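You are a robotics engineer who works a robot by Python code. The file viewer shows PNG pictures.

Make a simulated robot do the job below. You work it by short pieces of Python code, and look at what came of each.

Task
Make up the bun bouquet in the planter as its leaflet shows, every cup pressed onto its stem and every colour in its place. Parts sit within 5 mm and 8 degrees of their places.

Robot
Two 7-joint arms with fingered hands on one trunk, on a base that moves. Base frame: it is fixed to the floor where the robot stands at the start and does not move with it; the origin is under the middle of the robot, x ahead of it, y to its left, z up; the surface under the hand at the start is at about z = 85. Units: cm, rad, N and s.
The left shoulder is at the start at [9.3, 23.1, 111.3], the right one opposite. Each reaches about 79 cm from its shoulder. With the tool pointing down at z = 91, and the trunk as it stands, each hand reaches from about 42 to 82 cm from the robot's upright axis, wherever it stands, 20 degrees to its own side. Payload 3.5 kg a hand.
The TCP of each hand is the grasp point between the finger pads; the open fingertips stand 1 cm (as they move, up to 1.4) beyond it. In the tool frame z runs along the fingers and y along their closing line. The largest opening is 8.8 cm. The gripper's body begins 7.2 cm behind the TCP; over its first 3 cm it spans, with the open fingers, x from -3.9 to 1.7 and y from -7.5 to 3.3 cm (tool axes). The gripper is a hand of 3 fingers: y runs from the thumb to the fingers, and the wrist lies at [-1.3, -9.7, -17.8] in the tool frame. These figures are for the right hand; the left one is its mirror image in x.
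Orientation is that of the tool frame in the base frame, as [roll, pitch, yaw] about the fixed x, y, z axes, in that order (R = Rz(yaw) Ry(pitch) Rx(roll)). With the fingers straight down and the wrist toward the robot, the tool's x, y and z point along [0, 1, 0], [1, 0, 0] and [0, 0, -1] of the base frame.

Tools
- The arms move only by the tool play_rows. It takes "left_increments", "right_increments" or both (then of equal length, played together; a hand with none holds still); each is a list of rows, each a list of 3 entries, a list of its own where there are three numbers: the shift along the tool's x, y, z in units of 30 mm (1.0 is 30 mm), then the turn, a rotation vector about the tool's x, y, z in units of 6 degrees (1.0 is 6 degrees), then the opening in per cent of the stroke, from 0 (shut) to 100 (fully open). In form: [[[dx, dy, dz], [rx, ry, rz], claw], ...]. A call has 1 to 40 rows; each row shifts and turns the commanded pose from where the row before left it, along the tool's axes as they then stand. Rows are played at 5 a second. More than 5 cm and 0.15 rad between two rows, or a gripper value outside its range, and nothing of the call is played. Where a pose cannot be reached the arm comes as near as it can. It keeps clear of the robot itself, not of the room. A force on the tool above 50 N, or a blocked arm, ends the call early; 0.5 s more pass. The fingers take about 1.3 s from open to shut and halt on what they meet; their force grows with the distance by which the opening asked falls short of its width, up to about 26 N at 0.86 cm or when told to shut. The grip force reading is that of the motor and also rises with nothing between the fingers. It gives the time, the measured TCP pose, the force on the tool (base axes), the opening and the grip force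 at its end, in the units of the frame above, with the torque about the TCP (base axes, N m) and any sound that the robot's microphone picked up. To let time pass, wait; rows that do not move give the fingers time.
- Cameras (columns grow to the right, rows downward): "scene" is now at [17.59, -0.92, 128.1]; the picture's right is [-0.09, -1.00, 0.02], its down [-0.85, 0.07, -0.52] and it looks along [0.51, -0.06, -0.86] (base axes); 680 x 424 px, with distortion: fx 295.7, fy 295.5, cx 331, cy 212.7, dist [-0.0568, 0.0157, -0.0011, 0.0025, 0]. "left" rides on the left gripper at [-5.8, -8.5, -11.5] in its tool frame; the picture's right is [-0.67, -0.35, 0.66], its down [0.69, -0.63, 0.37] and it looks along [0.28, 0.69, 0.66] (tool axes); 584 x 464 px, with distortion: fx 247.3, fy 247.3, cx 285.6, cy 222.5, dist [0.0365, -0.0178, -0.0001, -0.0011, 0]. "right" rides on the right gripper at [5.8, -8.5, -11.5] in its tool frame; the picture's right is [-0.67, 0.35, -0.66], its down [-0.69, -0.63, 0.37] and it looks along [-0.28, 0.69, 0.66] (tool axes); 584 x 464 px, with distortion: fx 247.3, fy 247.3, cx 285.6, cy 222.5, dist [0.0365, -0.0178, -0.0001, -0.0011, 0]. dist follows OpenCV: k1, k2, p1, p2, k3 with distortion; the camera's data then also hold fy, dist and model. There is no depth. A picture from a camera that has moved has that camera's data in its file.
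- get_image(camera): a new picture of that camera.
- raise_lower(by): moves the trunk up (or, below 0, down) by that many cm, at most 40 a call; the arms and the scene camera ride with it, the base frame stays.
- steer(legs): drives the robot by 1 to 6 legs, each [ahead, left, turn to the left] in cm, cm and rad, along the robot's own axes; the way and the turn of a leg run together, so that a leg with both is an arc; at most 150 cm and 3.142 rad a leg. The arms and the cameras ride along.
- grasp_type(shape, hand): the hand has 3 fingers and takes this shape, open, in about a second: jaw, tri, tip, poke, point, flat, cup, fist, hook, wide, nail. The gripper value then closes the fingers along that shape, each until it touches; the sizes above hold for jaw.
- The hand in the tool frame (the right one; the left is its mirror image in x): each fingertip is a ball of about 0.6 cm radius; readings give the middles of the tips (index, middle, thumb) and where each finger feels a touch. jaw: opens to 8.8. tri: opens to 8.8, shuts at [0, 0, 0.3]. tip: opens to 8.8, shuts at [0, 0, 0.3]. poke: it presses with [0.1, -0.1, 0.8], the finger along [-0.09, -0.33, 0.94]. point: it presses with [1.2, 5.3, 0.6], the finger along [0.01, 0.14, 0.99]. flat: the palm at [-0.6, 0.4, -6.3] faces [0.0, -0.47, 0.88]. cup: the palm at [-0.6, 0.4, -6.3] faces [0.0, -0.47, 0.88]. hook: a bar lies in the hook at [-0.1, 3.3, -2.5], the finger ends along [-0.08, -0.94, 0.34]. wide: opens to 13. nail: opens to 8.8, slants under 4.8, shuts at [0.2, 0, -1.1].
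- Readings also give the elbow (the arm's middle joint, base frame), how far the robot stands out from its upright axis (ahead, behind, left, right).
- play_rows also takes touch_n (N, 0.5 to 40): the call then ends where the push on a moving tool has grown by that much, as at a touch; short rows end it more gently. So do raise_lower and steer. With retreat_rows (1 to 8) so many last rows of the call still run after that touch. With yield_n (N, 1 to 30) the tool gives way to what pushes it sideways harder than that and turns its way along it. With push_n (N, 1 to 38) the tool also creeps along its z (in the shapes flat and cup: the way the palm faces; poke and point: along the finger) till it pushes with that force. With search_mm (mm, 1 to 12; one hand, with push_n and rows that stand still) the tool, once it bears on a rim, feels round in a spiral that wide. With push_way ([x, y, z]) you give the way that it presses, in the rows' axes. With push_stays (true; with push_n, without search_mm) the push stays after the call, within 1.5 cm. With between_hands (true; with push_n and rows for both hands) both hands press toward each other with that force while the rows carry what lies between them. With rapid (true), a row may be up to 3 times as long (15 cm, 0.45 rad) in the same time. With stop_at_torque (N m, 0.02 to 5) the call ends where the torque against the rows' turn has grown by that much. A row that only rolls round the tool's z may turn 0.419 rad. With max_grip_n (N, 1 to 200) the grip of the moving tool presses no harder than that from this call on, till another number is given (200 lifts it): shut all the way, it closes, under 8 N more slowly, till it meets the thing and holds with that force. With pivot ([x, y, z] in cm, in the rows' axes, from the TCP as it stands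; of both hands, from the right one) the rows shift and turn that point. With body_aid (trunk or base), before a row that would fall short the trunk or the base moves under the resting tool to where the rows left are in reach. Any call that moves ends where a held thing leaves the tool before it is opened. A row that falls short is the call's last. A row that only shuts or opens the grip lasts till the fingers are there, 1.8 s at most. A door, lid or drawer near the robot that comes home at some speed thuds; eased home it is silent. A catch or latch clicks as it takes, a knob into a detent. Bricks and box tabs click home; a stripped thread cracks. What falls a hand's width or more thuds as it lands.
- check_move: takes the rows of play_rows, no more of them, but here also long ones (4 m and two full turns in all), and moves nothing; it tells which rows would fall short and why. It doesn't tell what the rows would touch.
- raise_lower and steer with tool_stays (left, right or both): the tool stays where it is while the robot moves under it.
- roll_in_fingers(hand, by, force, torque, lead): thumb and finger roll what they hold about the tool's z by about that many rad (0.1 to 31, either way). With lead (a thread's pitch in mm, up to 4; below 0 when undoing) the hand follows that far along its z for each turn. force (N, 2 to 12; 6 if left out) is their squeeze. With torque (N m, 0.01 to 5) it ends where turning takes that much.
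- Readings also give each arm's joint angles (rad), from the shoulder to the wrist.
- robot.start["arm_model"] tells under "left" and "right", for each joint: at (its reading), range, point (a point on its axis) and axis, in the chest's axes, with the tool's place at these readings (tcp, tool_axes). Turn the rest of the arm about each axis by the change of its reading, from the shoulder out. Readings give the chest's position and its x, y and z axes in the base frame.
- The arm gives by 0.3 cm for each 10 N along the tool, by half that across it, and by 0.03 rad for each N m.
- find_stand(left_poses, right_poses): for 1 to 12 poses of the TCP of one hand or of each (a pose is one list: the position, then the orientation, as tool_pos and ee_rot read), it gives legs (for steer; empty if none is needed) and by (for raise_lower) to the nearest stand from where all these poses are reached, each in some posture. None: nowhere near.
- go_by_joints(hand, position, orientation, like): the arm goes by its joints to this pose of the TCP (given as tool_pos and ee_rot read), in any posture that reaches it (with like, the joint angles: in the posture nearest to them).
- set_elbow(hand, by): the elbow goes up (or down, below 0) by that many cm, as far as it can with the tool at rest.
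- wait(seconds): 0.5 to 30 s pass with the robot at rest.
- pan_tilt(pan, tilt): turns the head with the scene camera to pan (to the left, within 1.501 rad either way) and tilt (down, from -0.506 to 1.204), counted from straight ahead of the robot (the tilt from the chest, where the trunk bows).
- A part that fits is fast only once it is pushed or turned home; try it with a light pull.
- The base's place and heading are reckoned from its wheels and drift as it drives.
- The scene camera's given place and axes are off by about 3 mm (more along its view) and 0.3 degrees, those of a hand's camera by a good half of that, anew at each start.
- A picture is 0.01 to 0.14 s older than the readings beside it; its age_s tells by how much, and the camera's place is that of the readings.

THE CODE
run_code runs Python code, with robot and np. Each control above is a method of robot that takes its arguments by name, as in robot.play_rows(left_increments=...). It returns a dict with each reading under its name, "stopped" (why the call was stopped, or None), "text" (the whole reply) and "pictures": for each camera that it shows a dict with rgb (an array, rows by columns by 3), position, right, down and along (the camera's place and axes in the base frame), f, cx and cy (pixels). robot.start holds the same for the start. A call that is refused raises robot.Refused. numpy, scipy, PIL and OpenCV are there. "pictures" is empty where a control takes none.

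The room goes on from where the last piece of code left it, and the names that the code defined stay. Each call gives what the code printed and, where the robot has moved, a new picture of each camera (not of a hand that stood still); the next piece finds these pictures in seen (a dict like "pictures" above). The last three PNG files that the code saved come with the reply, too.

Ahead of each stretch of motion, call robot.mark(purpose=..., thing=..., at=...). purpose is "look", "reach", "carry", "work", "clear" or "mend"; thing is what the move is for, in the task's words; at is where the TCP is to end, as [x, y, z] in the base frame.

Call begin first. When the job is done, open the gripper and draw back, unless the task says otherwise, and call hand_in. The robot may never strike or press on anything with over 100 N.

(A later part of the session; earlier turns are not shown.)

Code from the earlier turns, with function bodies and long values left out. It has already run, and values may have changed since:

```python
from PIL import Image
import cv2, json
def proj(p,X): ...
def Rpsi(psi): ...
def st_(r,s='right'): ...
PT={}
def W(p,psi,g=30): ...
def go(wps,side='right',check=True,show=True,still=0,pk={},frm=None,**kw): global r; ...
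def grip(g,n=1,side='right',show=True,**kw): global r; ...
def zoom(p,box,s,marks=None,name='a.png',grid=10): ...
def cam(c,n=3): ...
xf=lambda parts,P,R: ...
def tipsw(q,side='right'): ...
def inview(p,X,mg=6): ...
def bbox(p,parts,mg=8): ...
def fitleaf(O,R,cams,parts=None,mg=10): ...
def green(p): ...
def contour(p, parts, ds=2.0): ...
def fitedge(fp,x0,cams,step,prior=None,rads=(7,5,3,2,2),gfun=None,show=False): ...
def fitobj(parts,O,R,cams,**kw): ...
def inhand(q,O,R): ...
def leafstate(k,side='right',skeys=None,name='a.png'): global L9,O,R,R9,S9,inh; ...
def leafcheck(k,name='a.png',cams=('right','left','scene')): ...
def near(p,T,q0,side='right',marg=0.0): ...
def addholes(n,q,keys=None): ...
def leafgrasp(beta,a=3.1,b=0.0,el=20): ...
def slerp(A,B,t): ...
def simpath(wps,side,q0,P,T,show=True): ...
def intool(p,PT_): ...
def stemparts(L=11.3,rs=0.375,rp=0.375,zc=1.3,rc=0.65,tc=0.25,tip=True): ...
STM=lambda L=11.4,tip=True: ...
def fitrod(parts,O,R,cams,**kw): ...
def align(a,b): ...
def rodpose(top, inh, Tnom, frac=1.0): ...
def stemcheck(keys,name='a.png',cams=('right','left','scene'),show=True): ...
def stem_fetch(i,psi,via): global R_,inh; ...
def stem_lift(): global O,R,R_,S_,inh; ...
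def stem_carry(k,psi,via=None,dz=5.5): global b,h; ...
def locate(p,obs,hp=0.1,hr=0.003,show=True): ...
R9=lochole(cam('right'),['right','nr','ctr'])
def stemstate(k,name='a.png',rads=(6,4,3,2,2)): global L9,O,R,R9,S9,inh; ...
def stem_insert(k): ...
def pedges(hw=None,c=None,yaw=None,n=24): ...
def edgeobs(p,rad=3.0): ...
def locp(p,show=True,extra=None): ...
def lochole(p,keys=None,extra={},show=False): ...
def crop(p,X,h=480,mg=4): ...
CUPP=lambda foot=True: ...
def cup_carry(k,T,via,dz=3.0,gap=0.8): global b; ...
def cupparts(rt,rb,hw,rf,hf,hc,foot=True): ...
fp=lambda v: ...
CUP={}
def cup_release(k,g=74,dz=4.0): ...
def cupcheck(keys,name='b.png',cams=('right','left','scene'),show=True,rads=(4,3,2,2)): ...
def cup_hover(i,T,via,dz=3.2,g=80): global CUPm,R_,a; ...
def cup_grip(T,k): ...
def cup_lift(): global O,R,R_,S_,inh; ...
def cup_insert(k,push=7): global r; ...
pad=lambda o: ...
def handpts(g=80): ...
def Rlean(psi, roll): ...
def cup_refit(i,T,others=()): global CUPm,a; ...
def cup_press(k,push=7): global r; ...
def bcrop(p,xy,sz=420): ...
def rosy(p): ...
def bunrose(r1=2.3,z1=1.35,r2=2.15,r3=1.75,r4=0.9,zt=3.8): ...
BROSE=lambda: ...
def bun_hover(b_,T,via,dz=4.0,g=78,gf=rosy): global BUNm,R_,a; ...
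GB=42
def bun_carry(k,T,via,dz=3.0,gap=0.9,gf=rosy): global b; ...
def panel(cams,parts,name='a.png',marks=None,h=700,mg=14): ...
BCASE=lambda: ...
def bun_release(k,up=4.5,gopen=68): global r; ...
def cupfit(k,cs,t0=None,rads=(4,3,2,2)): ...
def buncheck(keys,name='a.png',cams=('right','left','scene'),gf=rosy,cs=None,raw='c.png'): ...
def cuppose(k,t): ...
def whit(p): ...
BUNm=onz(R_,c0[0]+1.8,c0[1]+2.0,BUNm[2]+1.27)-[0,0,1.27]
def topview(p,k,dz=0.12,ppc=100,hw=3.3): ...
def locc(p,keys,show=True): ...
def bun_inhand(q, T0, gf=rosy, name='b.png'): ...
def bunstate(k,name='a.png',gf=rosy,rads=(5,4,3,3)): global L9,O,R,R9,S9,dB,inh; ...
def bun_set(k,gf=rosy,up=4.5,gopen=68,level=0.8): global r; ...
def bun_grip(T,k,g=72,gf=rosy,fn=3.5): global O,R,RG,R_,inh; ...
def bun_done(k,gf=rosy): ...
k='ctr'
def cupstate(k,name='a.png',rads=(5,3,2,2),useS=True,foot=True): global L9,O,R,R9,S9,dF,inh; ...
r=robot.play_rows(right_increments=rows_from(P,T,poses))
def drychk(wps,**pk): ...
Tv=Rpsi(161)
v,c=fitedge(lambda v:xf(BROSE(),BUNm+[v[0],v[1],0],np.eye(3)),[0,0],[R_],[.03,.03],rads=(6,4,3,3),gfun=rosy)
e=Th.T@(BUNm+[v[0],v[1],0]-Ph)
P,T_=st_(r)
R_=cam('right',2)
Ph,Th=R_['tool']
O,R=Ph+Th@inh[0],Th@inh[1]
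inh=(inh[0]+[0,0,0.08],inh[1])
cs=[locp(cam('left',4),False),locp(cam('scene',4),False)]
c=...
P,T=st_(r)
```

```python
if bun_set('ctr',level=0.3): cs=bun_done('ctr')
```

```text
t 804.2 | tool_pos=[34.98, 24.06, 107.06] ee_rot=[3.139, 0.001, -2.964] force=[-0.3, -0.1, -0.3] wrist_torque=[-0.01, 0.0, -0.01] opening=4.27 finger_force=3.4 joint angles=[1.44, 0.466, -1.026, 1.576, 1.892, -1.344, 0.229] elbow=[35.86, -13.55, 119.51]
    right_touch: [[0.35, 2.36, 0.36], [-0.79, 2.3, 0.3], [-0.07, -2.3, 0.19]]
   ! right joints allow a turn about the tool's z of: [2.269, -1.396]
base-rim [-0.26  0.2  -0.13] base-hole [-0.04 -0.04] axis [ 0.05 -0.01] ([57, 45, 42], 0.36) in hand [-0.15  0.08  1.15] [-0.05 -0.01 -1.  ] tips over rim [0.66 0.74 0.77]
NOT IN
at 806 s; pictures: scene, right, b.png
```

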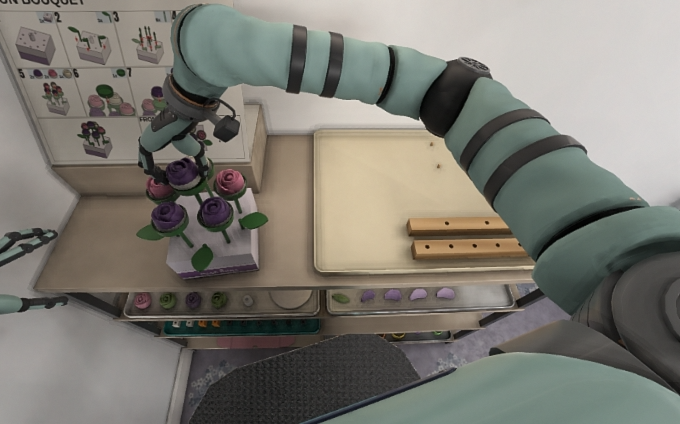

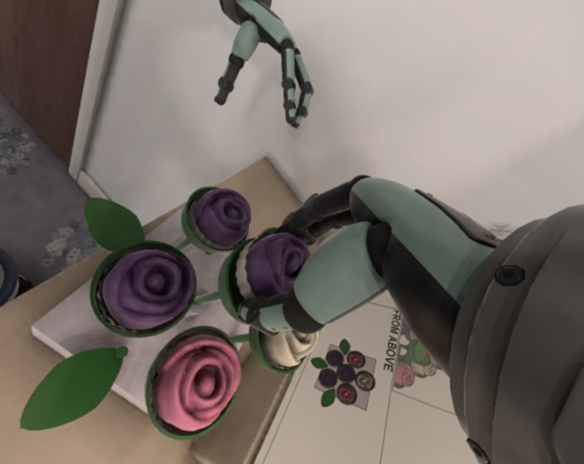

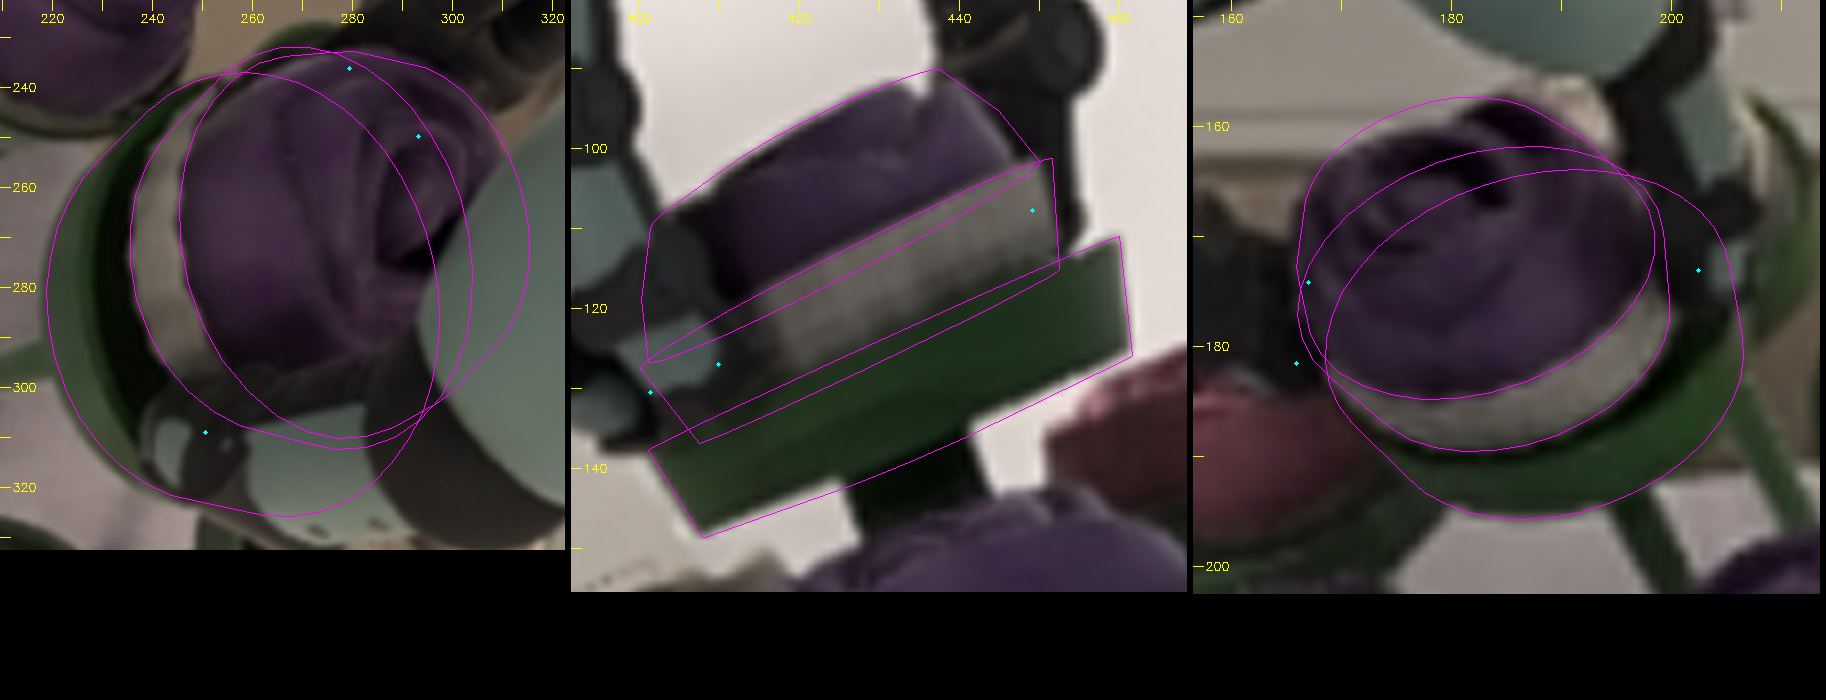

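```python
Ph,Th=R9['tool']
go([(Ph+[0.16,-0.12,0.0],Th,GB)],frm=R9['tool'],pk=dict(vmax=0.15,ease=False),check=False,still=1)
bunstate('ctr','b.png')
if dB[2]<0.25 and np.hypot(*dB[:2])<0.25:
    bun_release('ctr');cs=bun_done('ctr')
```

```text
t 808.8 | tool_pos=[35.09, 24.07, 106.92] ee_rot=[3.139, 0.001, -2.964] force=[0.3, 0.1, 0.0] wrist_torque=[0.01, -0.02, 0.0] opening=4.21 finger_force=3.4 joint angles=[1.438, 0.466, -1.026, 1.571, 1.895, -1.344, 0.223] elbow=[35.86, -13.75, 119.1]
    right_touch: [[0.35, 2.24, 0.3], [-0.89, 2.32, 0.27], [-0.07, -2.29, 0.22]]
   ! right joints allow a turn about the tool's z of: [2.269, -1.396]
base-rim [-0.06  0.2  -0.19] base-hole [ 0.16 -0.04] axis [ 0.05 -0.  ] ([51, 27, 45], 0.39) in hand [-0.17  0.05  1.16] [-0.05 -0.01 -1.  ] tips over rim [0.6  0.61 0.65]
[]
locc [ 0.06 -0.1   0.07] [ 0.01  0.   -0.02] ([351], 0.39)
ctr cup rim-hole [ 0.35 -0.16  9.99] ([56, 61, 27], 0.35) | bun base-rim [ 0.11  0.01 -0.91] tilt 3.6 ([41, 56, 38], 0.46)
at 816 s; pictures: scene, right, b.png, a.png, c.png
```

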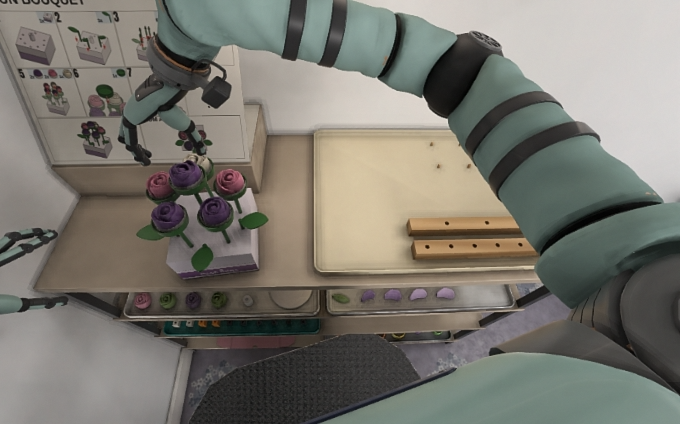

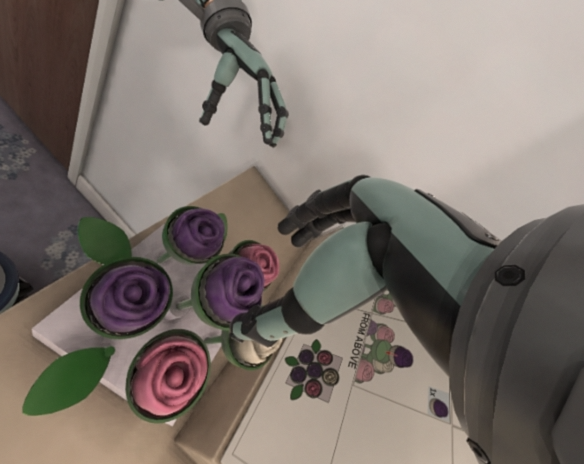

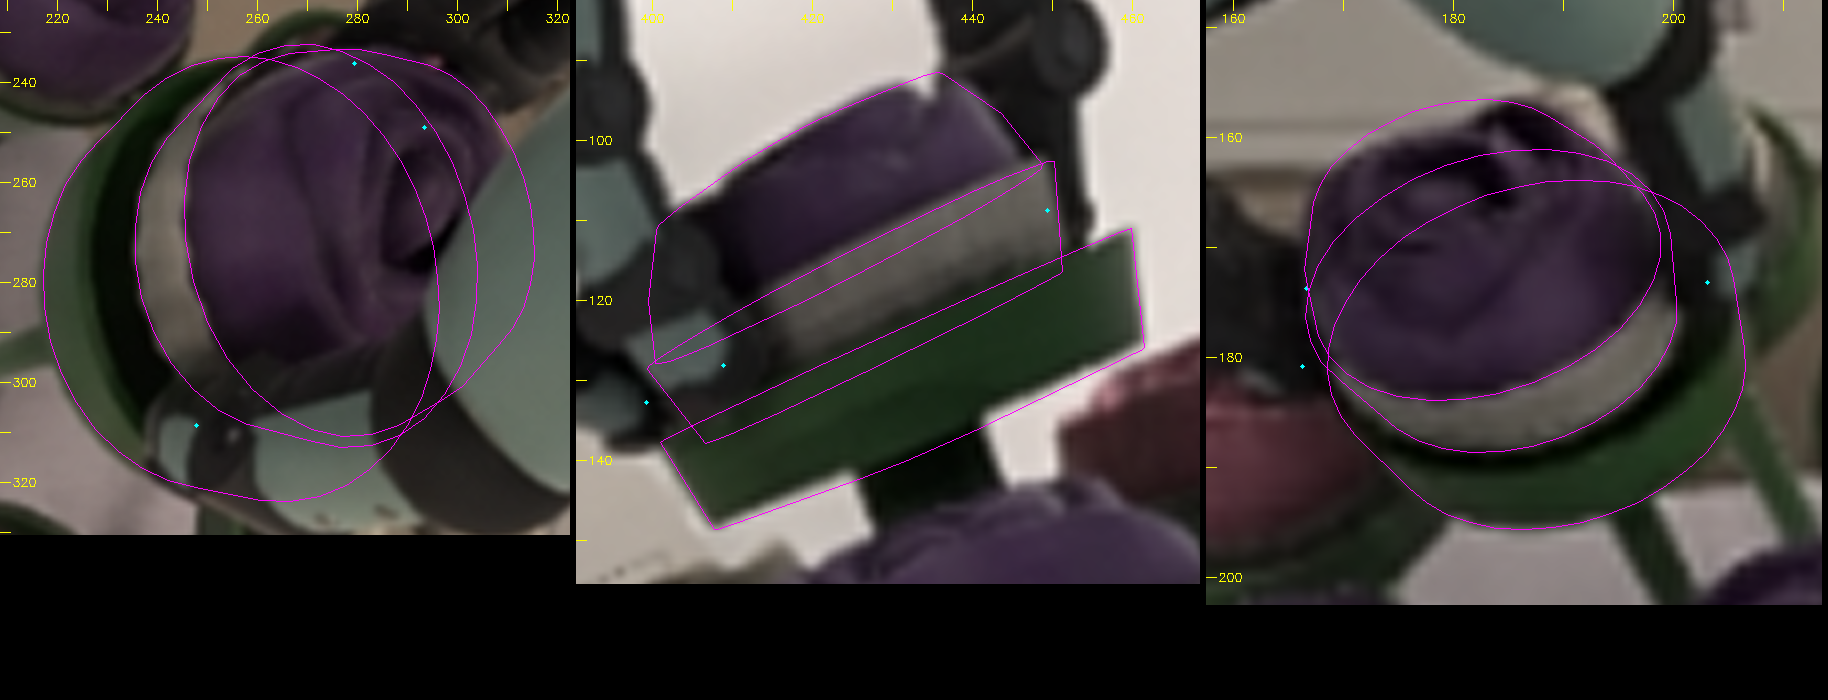

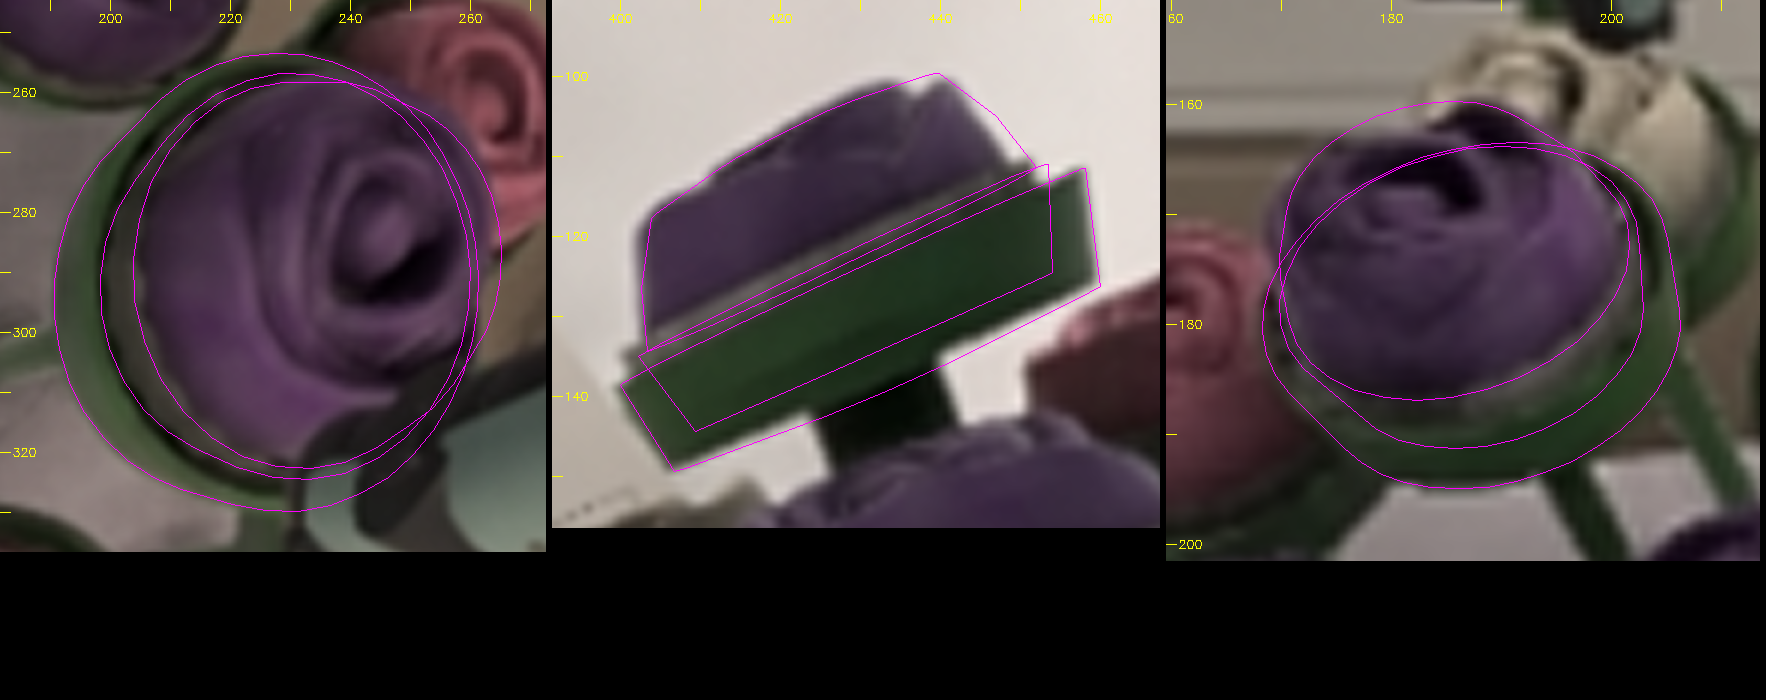

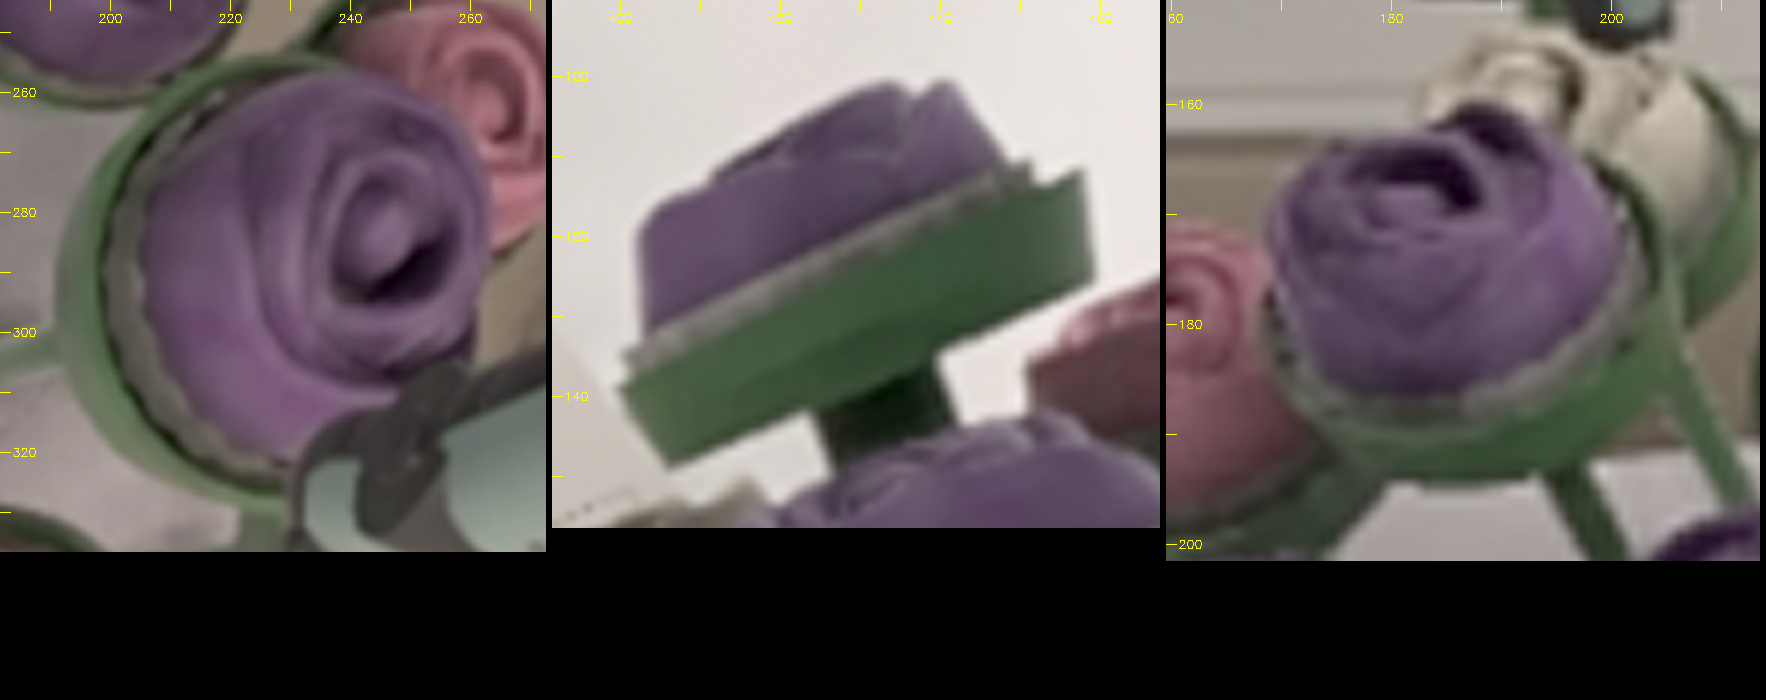

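```python
RF=locc(cam('right',8),list(CUP));LF_=locp(cam('left',8));SF=locp(cam('scene',8));RFp=locp(RF)
print(RF['position'],RFp['position'])
for k_ in CUP:
    t,c=cupfit(k_,[LF_,SF],rads=(4,3,2,2));a1=CUP[k_][0]-PT['H'+k_]
    t,c2=cupfit(k_,[RFp],t,rads=(5,4,3,2,2));a2=CUP[k_][0]-PT['H'+k_];print(k_,a1[:2],c,'| right cam',a2[:2],c2)
ims=[topview(RFp,k_,dz=0.0,ppc=90) for k_ in ('right','nr','nl','ctr','far','left')]
Image.fromarray(np.concatenate([np.concatenate(ims[:3],1),np.concatenate(ims[3:],1)])).save('a.png')
```

```text
locc [ 0.06 -0.1   0.1 ] [ 0.    0.01 -0.03] ([349], 0.33)
locp left [11, 8, 11, 8] d [ 0.06 -0.01  0.01] [-0.11  0.06  0.02] res 0.10
locp scene [1, 4, 11, 9] d [ 0.02  0.02 -0.01] [-0.04  0.04 -0.08] res 0.17
locp right [2, 0, 9, 8] d [ 0.01 -0.09 -0.03] [ 0.09 -0.01  0.  ] res 0.07
[ 30.93  14.54 123.01] [ 30.92  14.47 123.17]
right [-0.21 -0.36] ([46, 30], 0.15) | right cam [-0.23 -0.39] ([111], 0.43)
far [0.14 0.23] ([39, 26], 0.18) | right cam [0.11 0.18] ([44], 0.34)
left [0.37 0.14] ([66, 13], 0.11) | right cam [0.28 0.15] ([15], 0.08)
nr [ 0.3 -0.3] ([85, 42], 0.38) | right cam [ 0.28 -0.3 ] ([113], 0.42)
nl [0.31 0.24] ([89, 34], 0.23) | right cam [0.21 0.27] ([47], 0.12)
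ctr [ 0.39 -0.14] ([64, 26], 0.42) | right cam [ 0.33 -0.18] ([57], 0.2)
at 822 s; pictures: a.png
```

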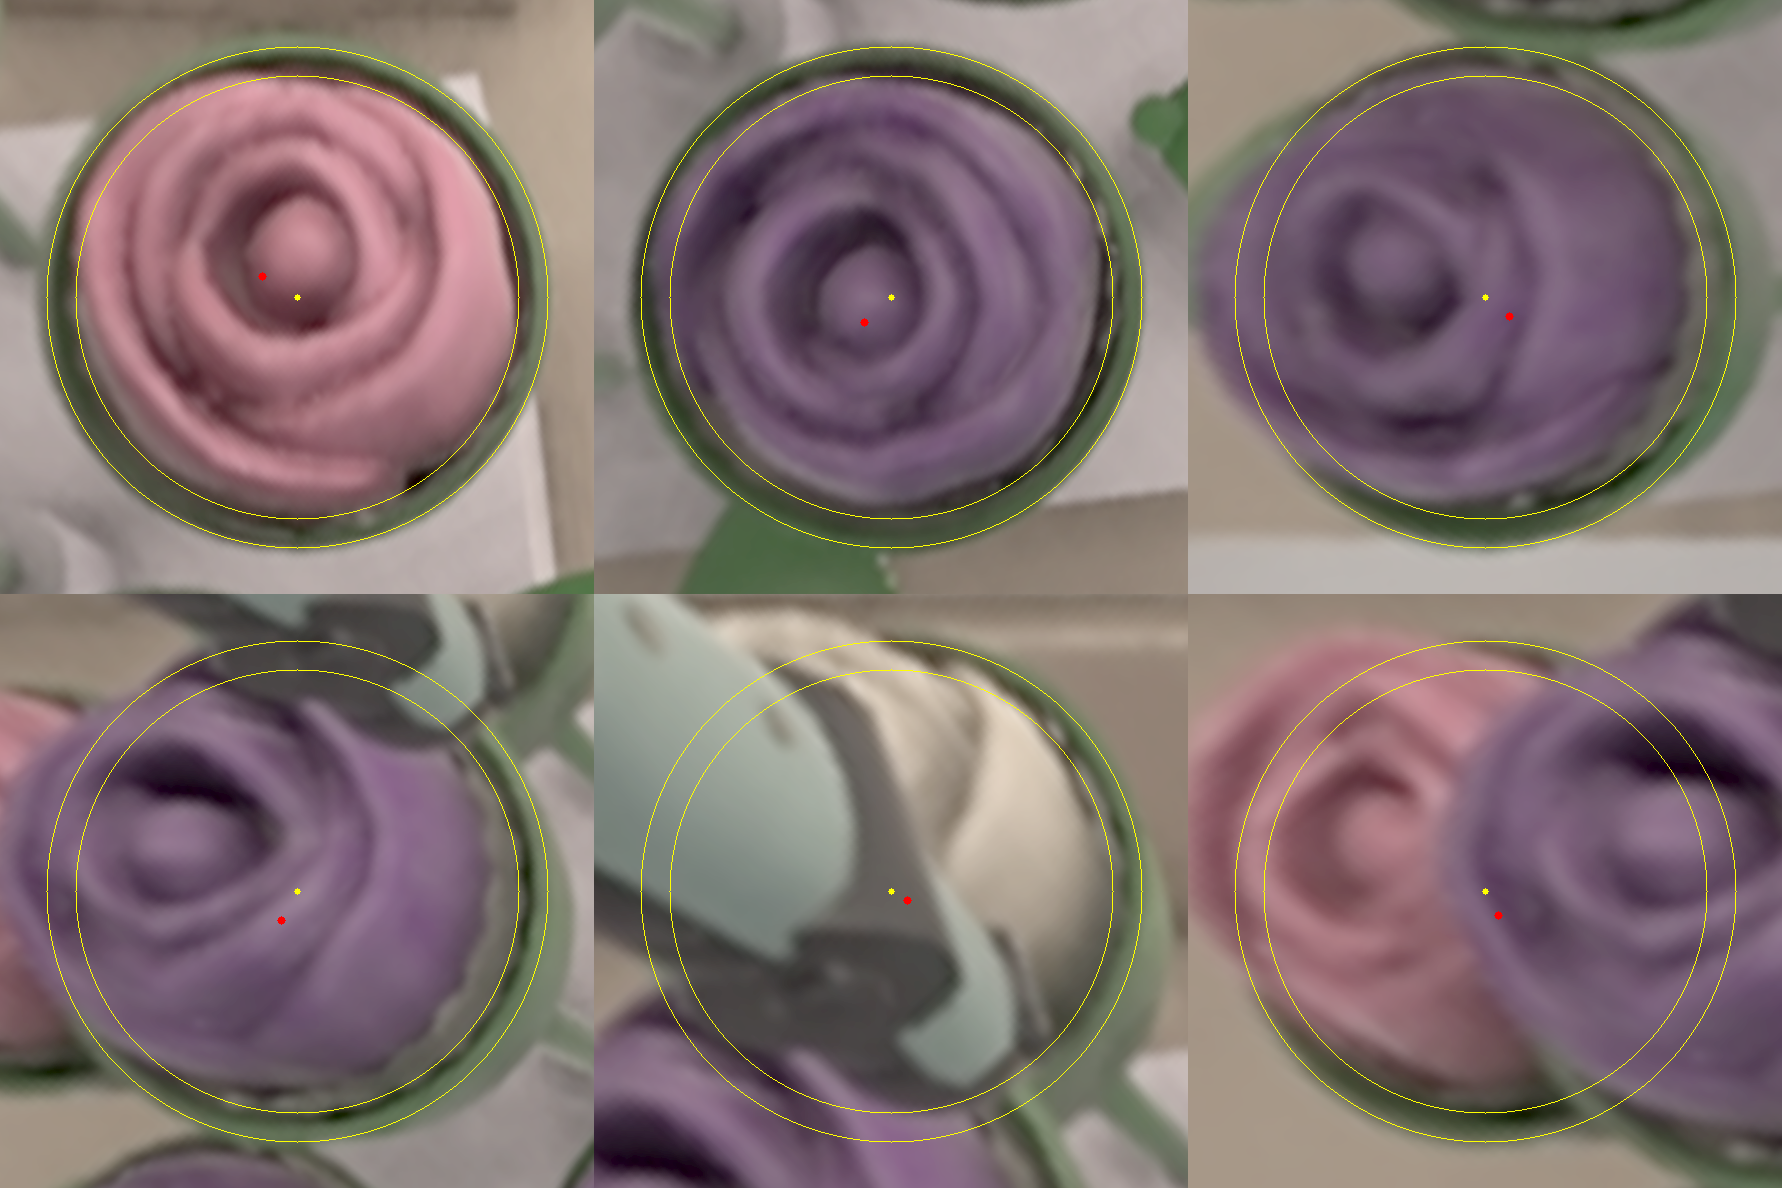

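```python
def leans(cs):
    out={}
    for k_ in ('right','far','left','nl','nr','ctr'):
        t0=(CUP[k_][0]-PT['H'+k_])[:2]/11.2;t,c=cupfit(k_,cs,t0,rads=(3,2,2));out[k_]=(CUP[k_][0]-PT['H'+k_])[:2]
    return out
def samepose(p,q): return dict(q,rgb=p['rgb'])
A0=leans([LF_,SF,RFp]);print({k_:np.round(v_,2).tolist() for k_,v_ in A0.items()})
r=robot.wait(seconds=10)
L2=samepose(cam('left',8),LF_);S2=samepose(cam('scene',8),SF);R2=samepose(cam('right',8),RFp)
A1=leans([L2,S2,R2]);print({k_:np.round(A1[k_]-A0[k_],3).tolist() for k_ in A0})
d=[np.abs(p['rgb'].astype(float)/p['rgb'].mean()-q['rgb'].astype(float)/q['rgb'].mean()).mean(2)*900 for p,q in ((R2,RFp),(L2,LF_))]
Image.fromarray(np.clip(np.concatenate(d,1),0,255).astype(np.uint8)).save('a.png')
```

```text
{'right': [-0.23, -0.38], 'far': [0.13, 0.21], 'left': [0.3, 0.16], 'nl': [0.23, 0.28], 'nr': [0.28, -0.3], 'ctr': [0.34, -0.17]}
{'right': [-0.002, 0.001], 'far': [0.006, -0.002], 'left': [-0.001, 0.003], 'nl': [-0.002, 0.002], 'nr': [-0.0, -0.0], 'ctr': [-0.003, -0.001]}
at 838 s; pictures: scene, a.png
```

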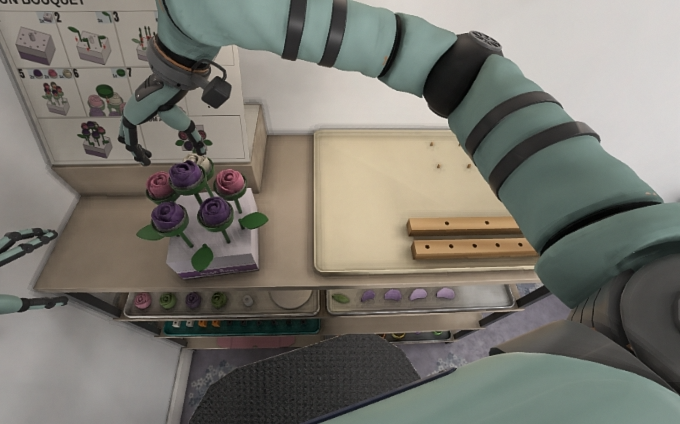

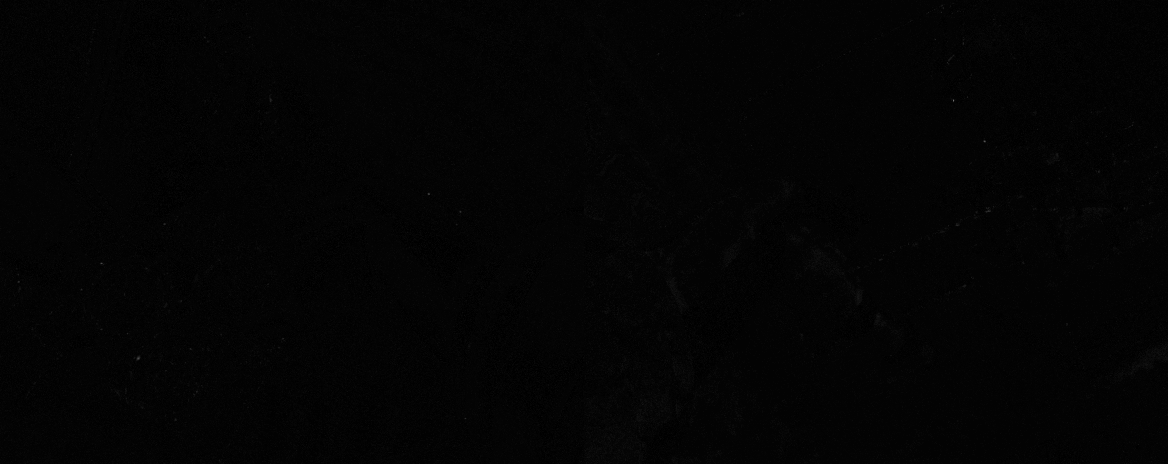

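```python
def polar(p,k,dz,r0=2.0,r1=3.2,ppc=150,W_=1800):
    Co,Cr=CUP[k];th=np.arange(W_)*2*np.pi/W_;rr=r1-np.arange(int((r1-r0)*ppc))/ppc
    X=Co+np.stack([rr[:,None]*np.cos(th),rr[:,None]*np.sin(th),np.full((len(rr),W_),dz)],-1)@Cr.T
    uv=proj(p,X.reshape(-1,3)).reshape(len(rr),W_,2).astype(np.float32)
    im=cv2.remap(p['rgb'],uv[...,0],uv[...,1],cv2.INTER_CUBIC);im=np.clip(300*(im/255.)**0.6-30,0,255).astype(np.uint8).copy()
    for q in np.arange(2.2,3.2,0.2):
        y=int((r1-q)*ppc)
        for x in range(0,W_,150): cv2.line(im,(x,y),(x+14,y),(255,255,0),1)
        cv2.putText(im,'%.1f'%q,(16,y+4),0,0.4,(255,255,0),1)
    for d in range(0,360,30): cv2.putText(im,str(d),(int(d/360*W_)+2,12),0,0.45,(0,255,255),1)
    return np.pad(im,((0,6),(0,0),(0,0)))
RA_=dict(RFp,rgb=((RFp['rgb'].astype(float)+R2['rgb'])/2).round().astype(np.uint8))
Image.fromarray(np.concatenate([polar(RA_,'right',0),polar(RA_,'right',0.27),polar(RA_,'nr',0),polar(RA_,'nr',0.3),polar(RA_,'nl',0),polar(RA_,'nl',0.3)])).save('a.png')
LA_=dict(LF_,rgb=((LF_['rgb'].astype(float)+L2['rgb'])/2).round().astype(np.uint8))
o=zoom(LA_,(350,90,565,220),9,None,None);Image.fromarray(np.clip(300*(o/255.)**0.6-30,0,255).astype(np.uint8)).save('b.png')
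```

```text
at 838 s; pictures: a.png, b.png
```

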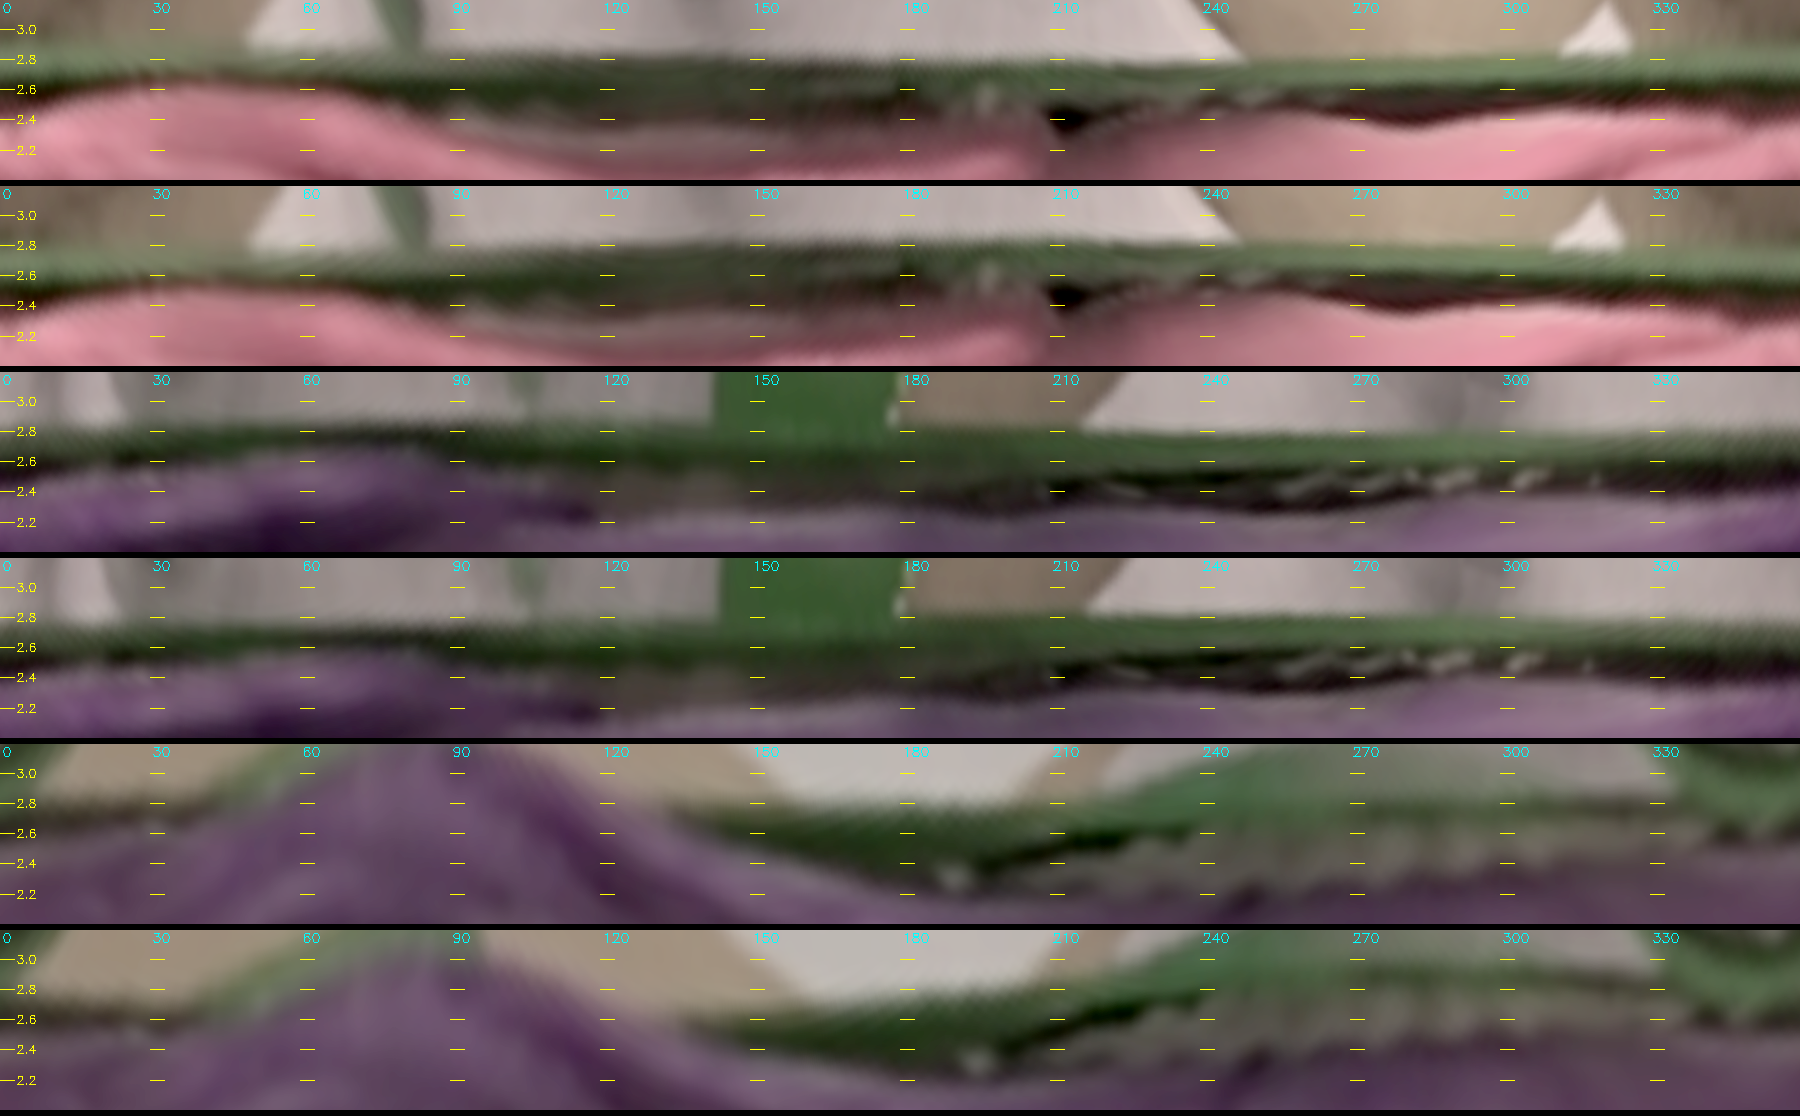

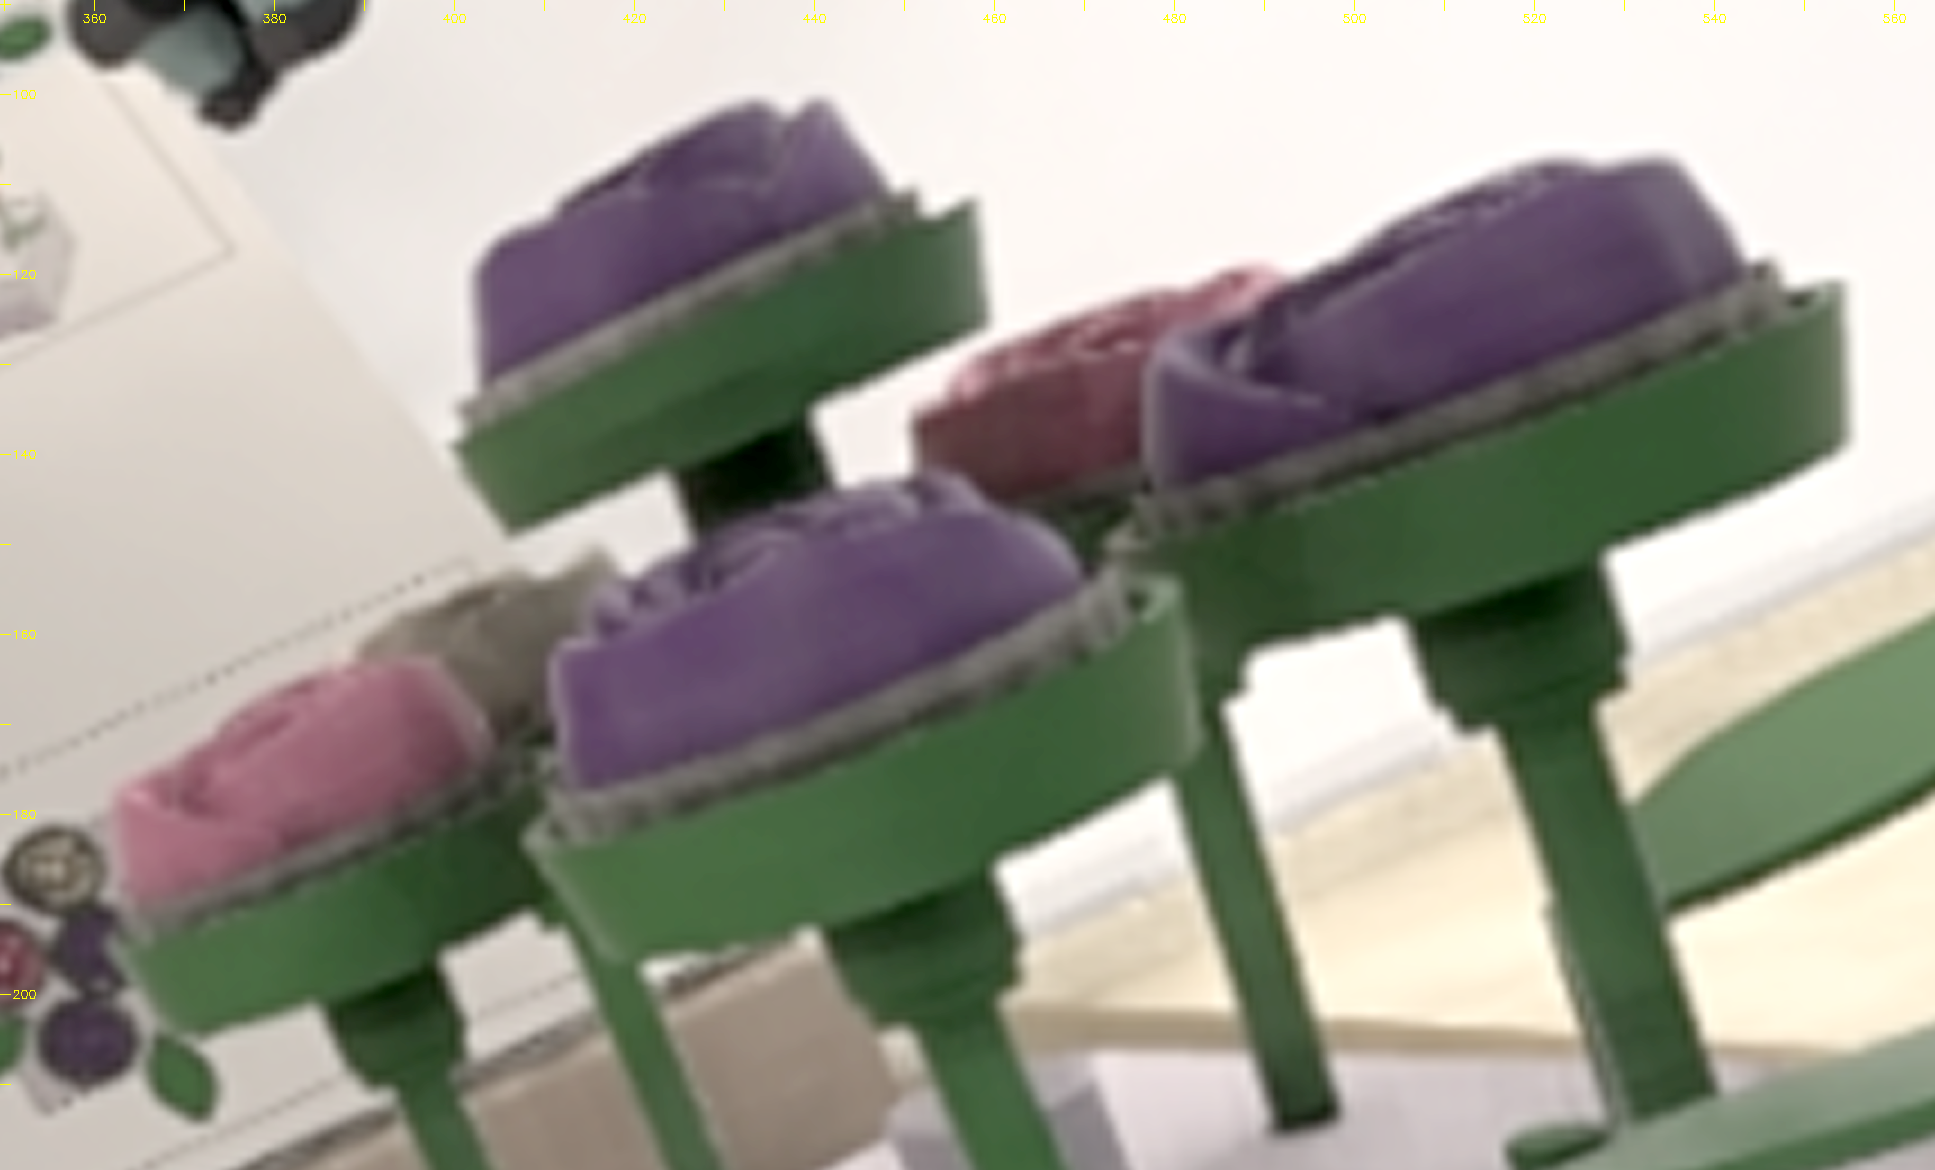

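```python
SA_=dict(SF,rgb=((SF['rgb'].astype(float)+S2['rgb'])/2).round().astype(np.uint8))
Image.fromarray(np.concatenate([polar(RA_,'ctr',0),polar(RA_,'ctr',0.3),polar(RA_,'left',0),polar(RA_,'left',0.27),polar(RA_,'far',0),polar(RA_,'far',0.27)])).save('a.png')
ims=[topview(SA_,k_,dz=0.27,ppc=90) for k_ in ('right','nr','nl','ctr','far','left')]
Image.fromarray(np.concatenate([np.concatenate(ims[:3],1),np.concatenate(ims[3:],1)])).save('b.png')
```

```text
at 838 s; pictures: a.png, b.png
```

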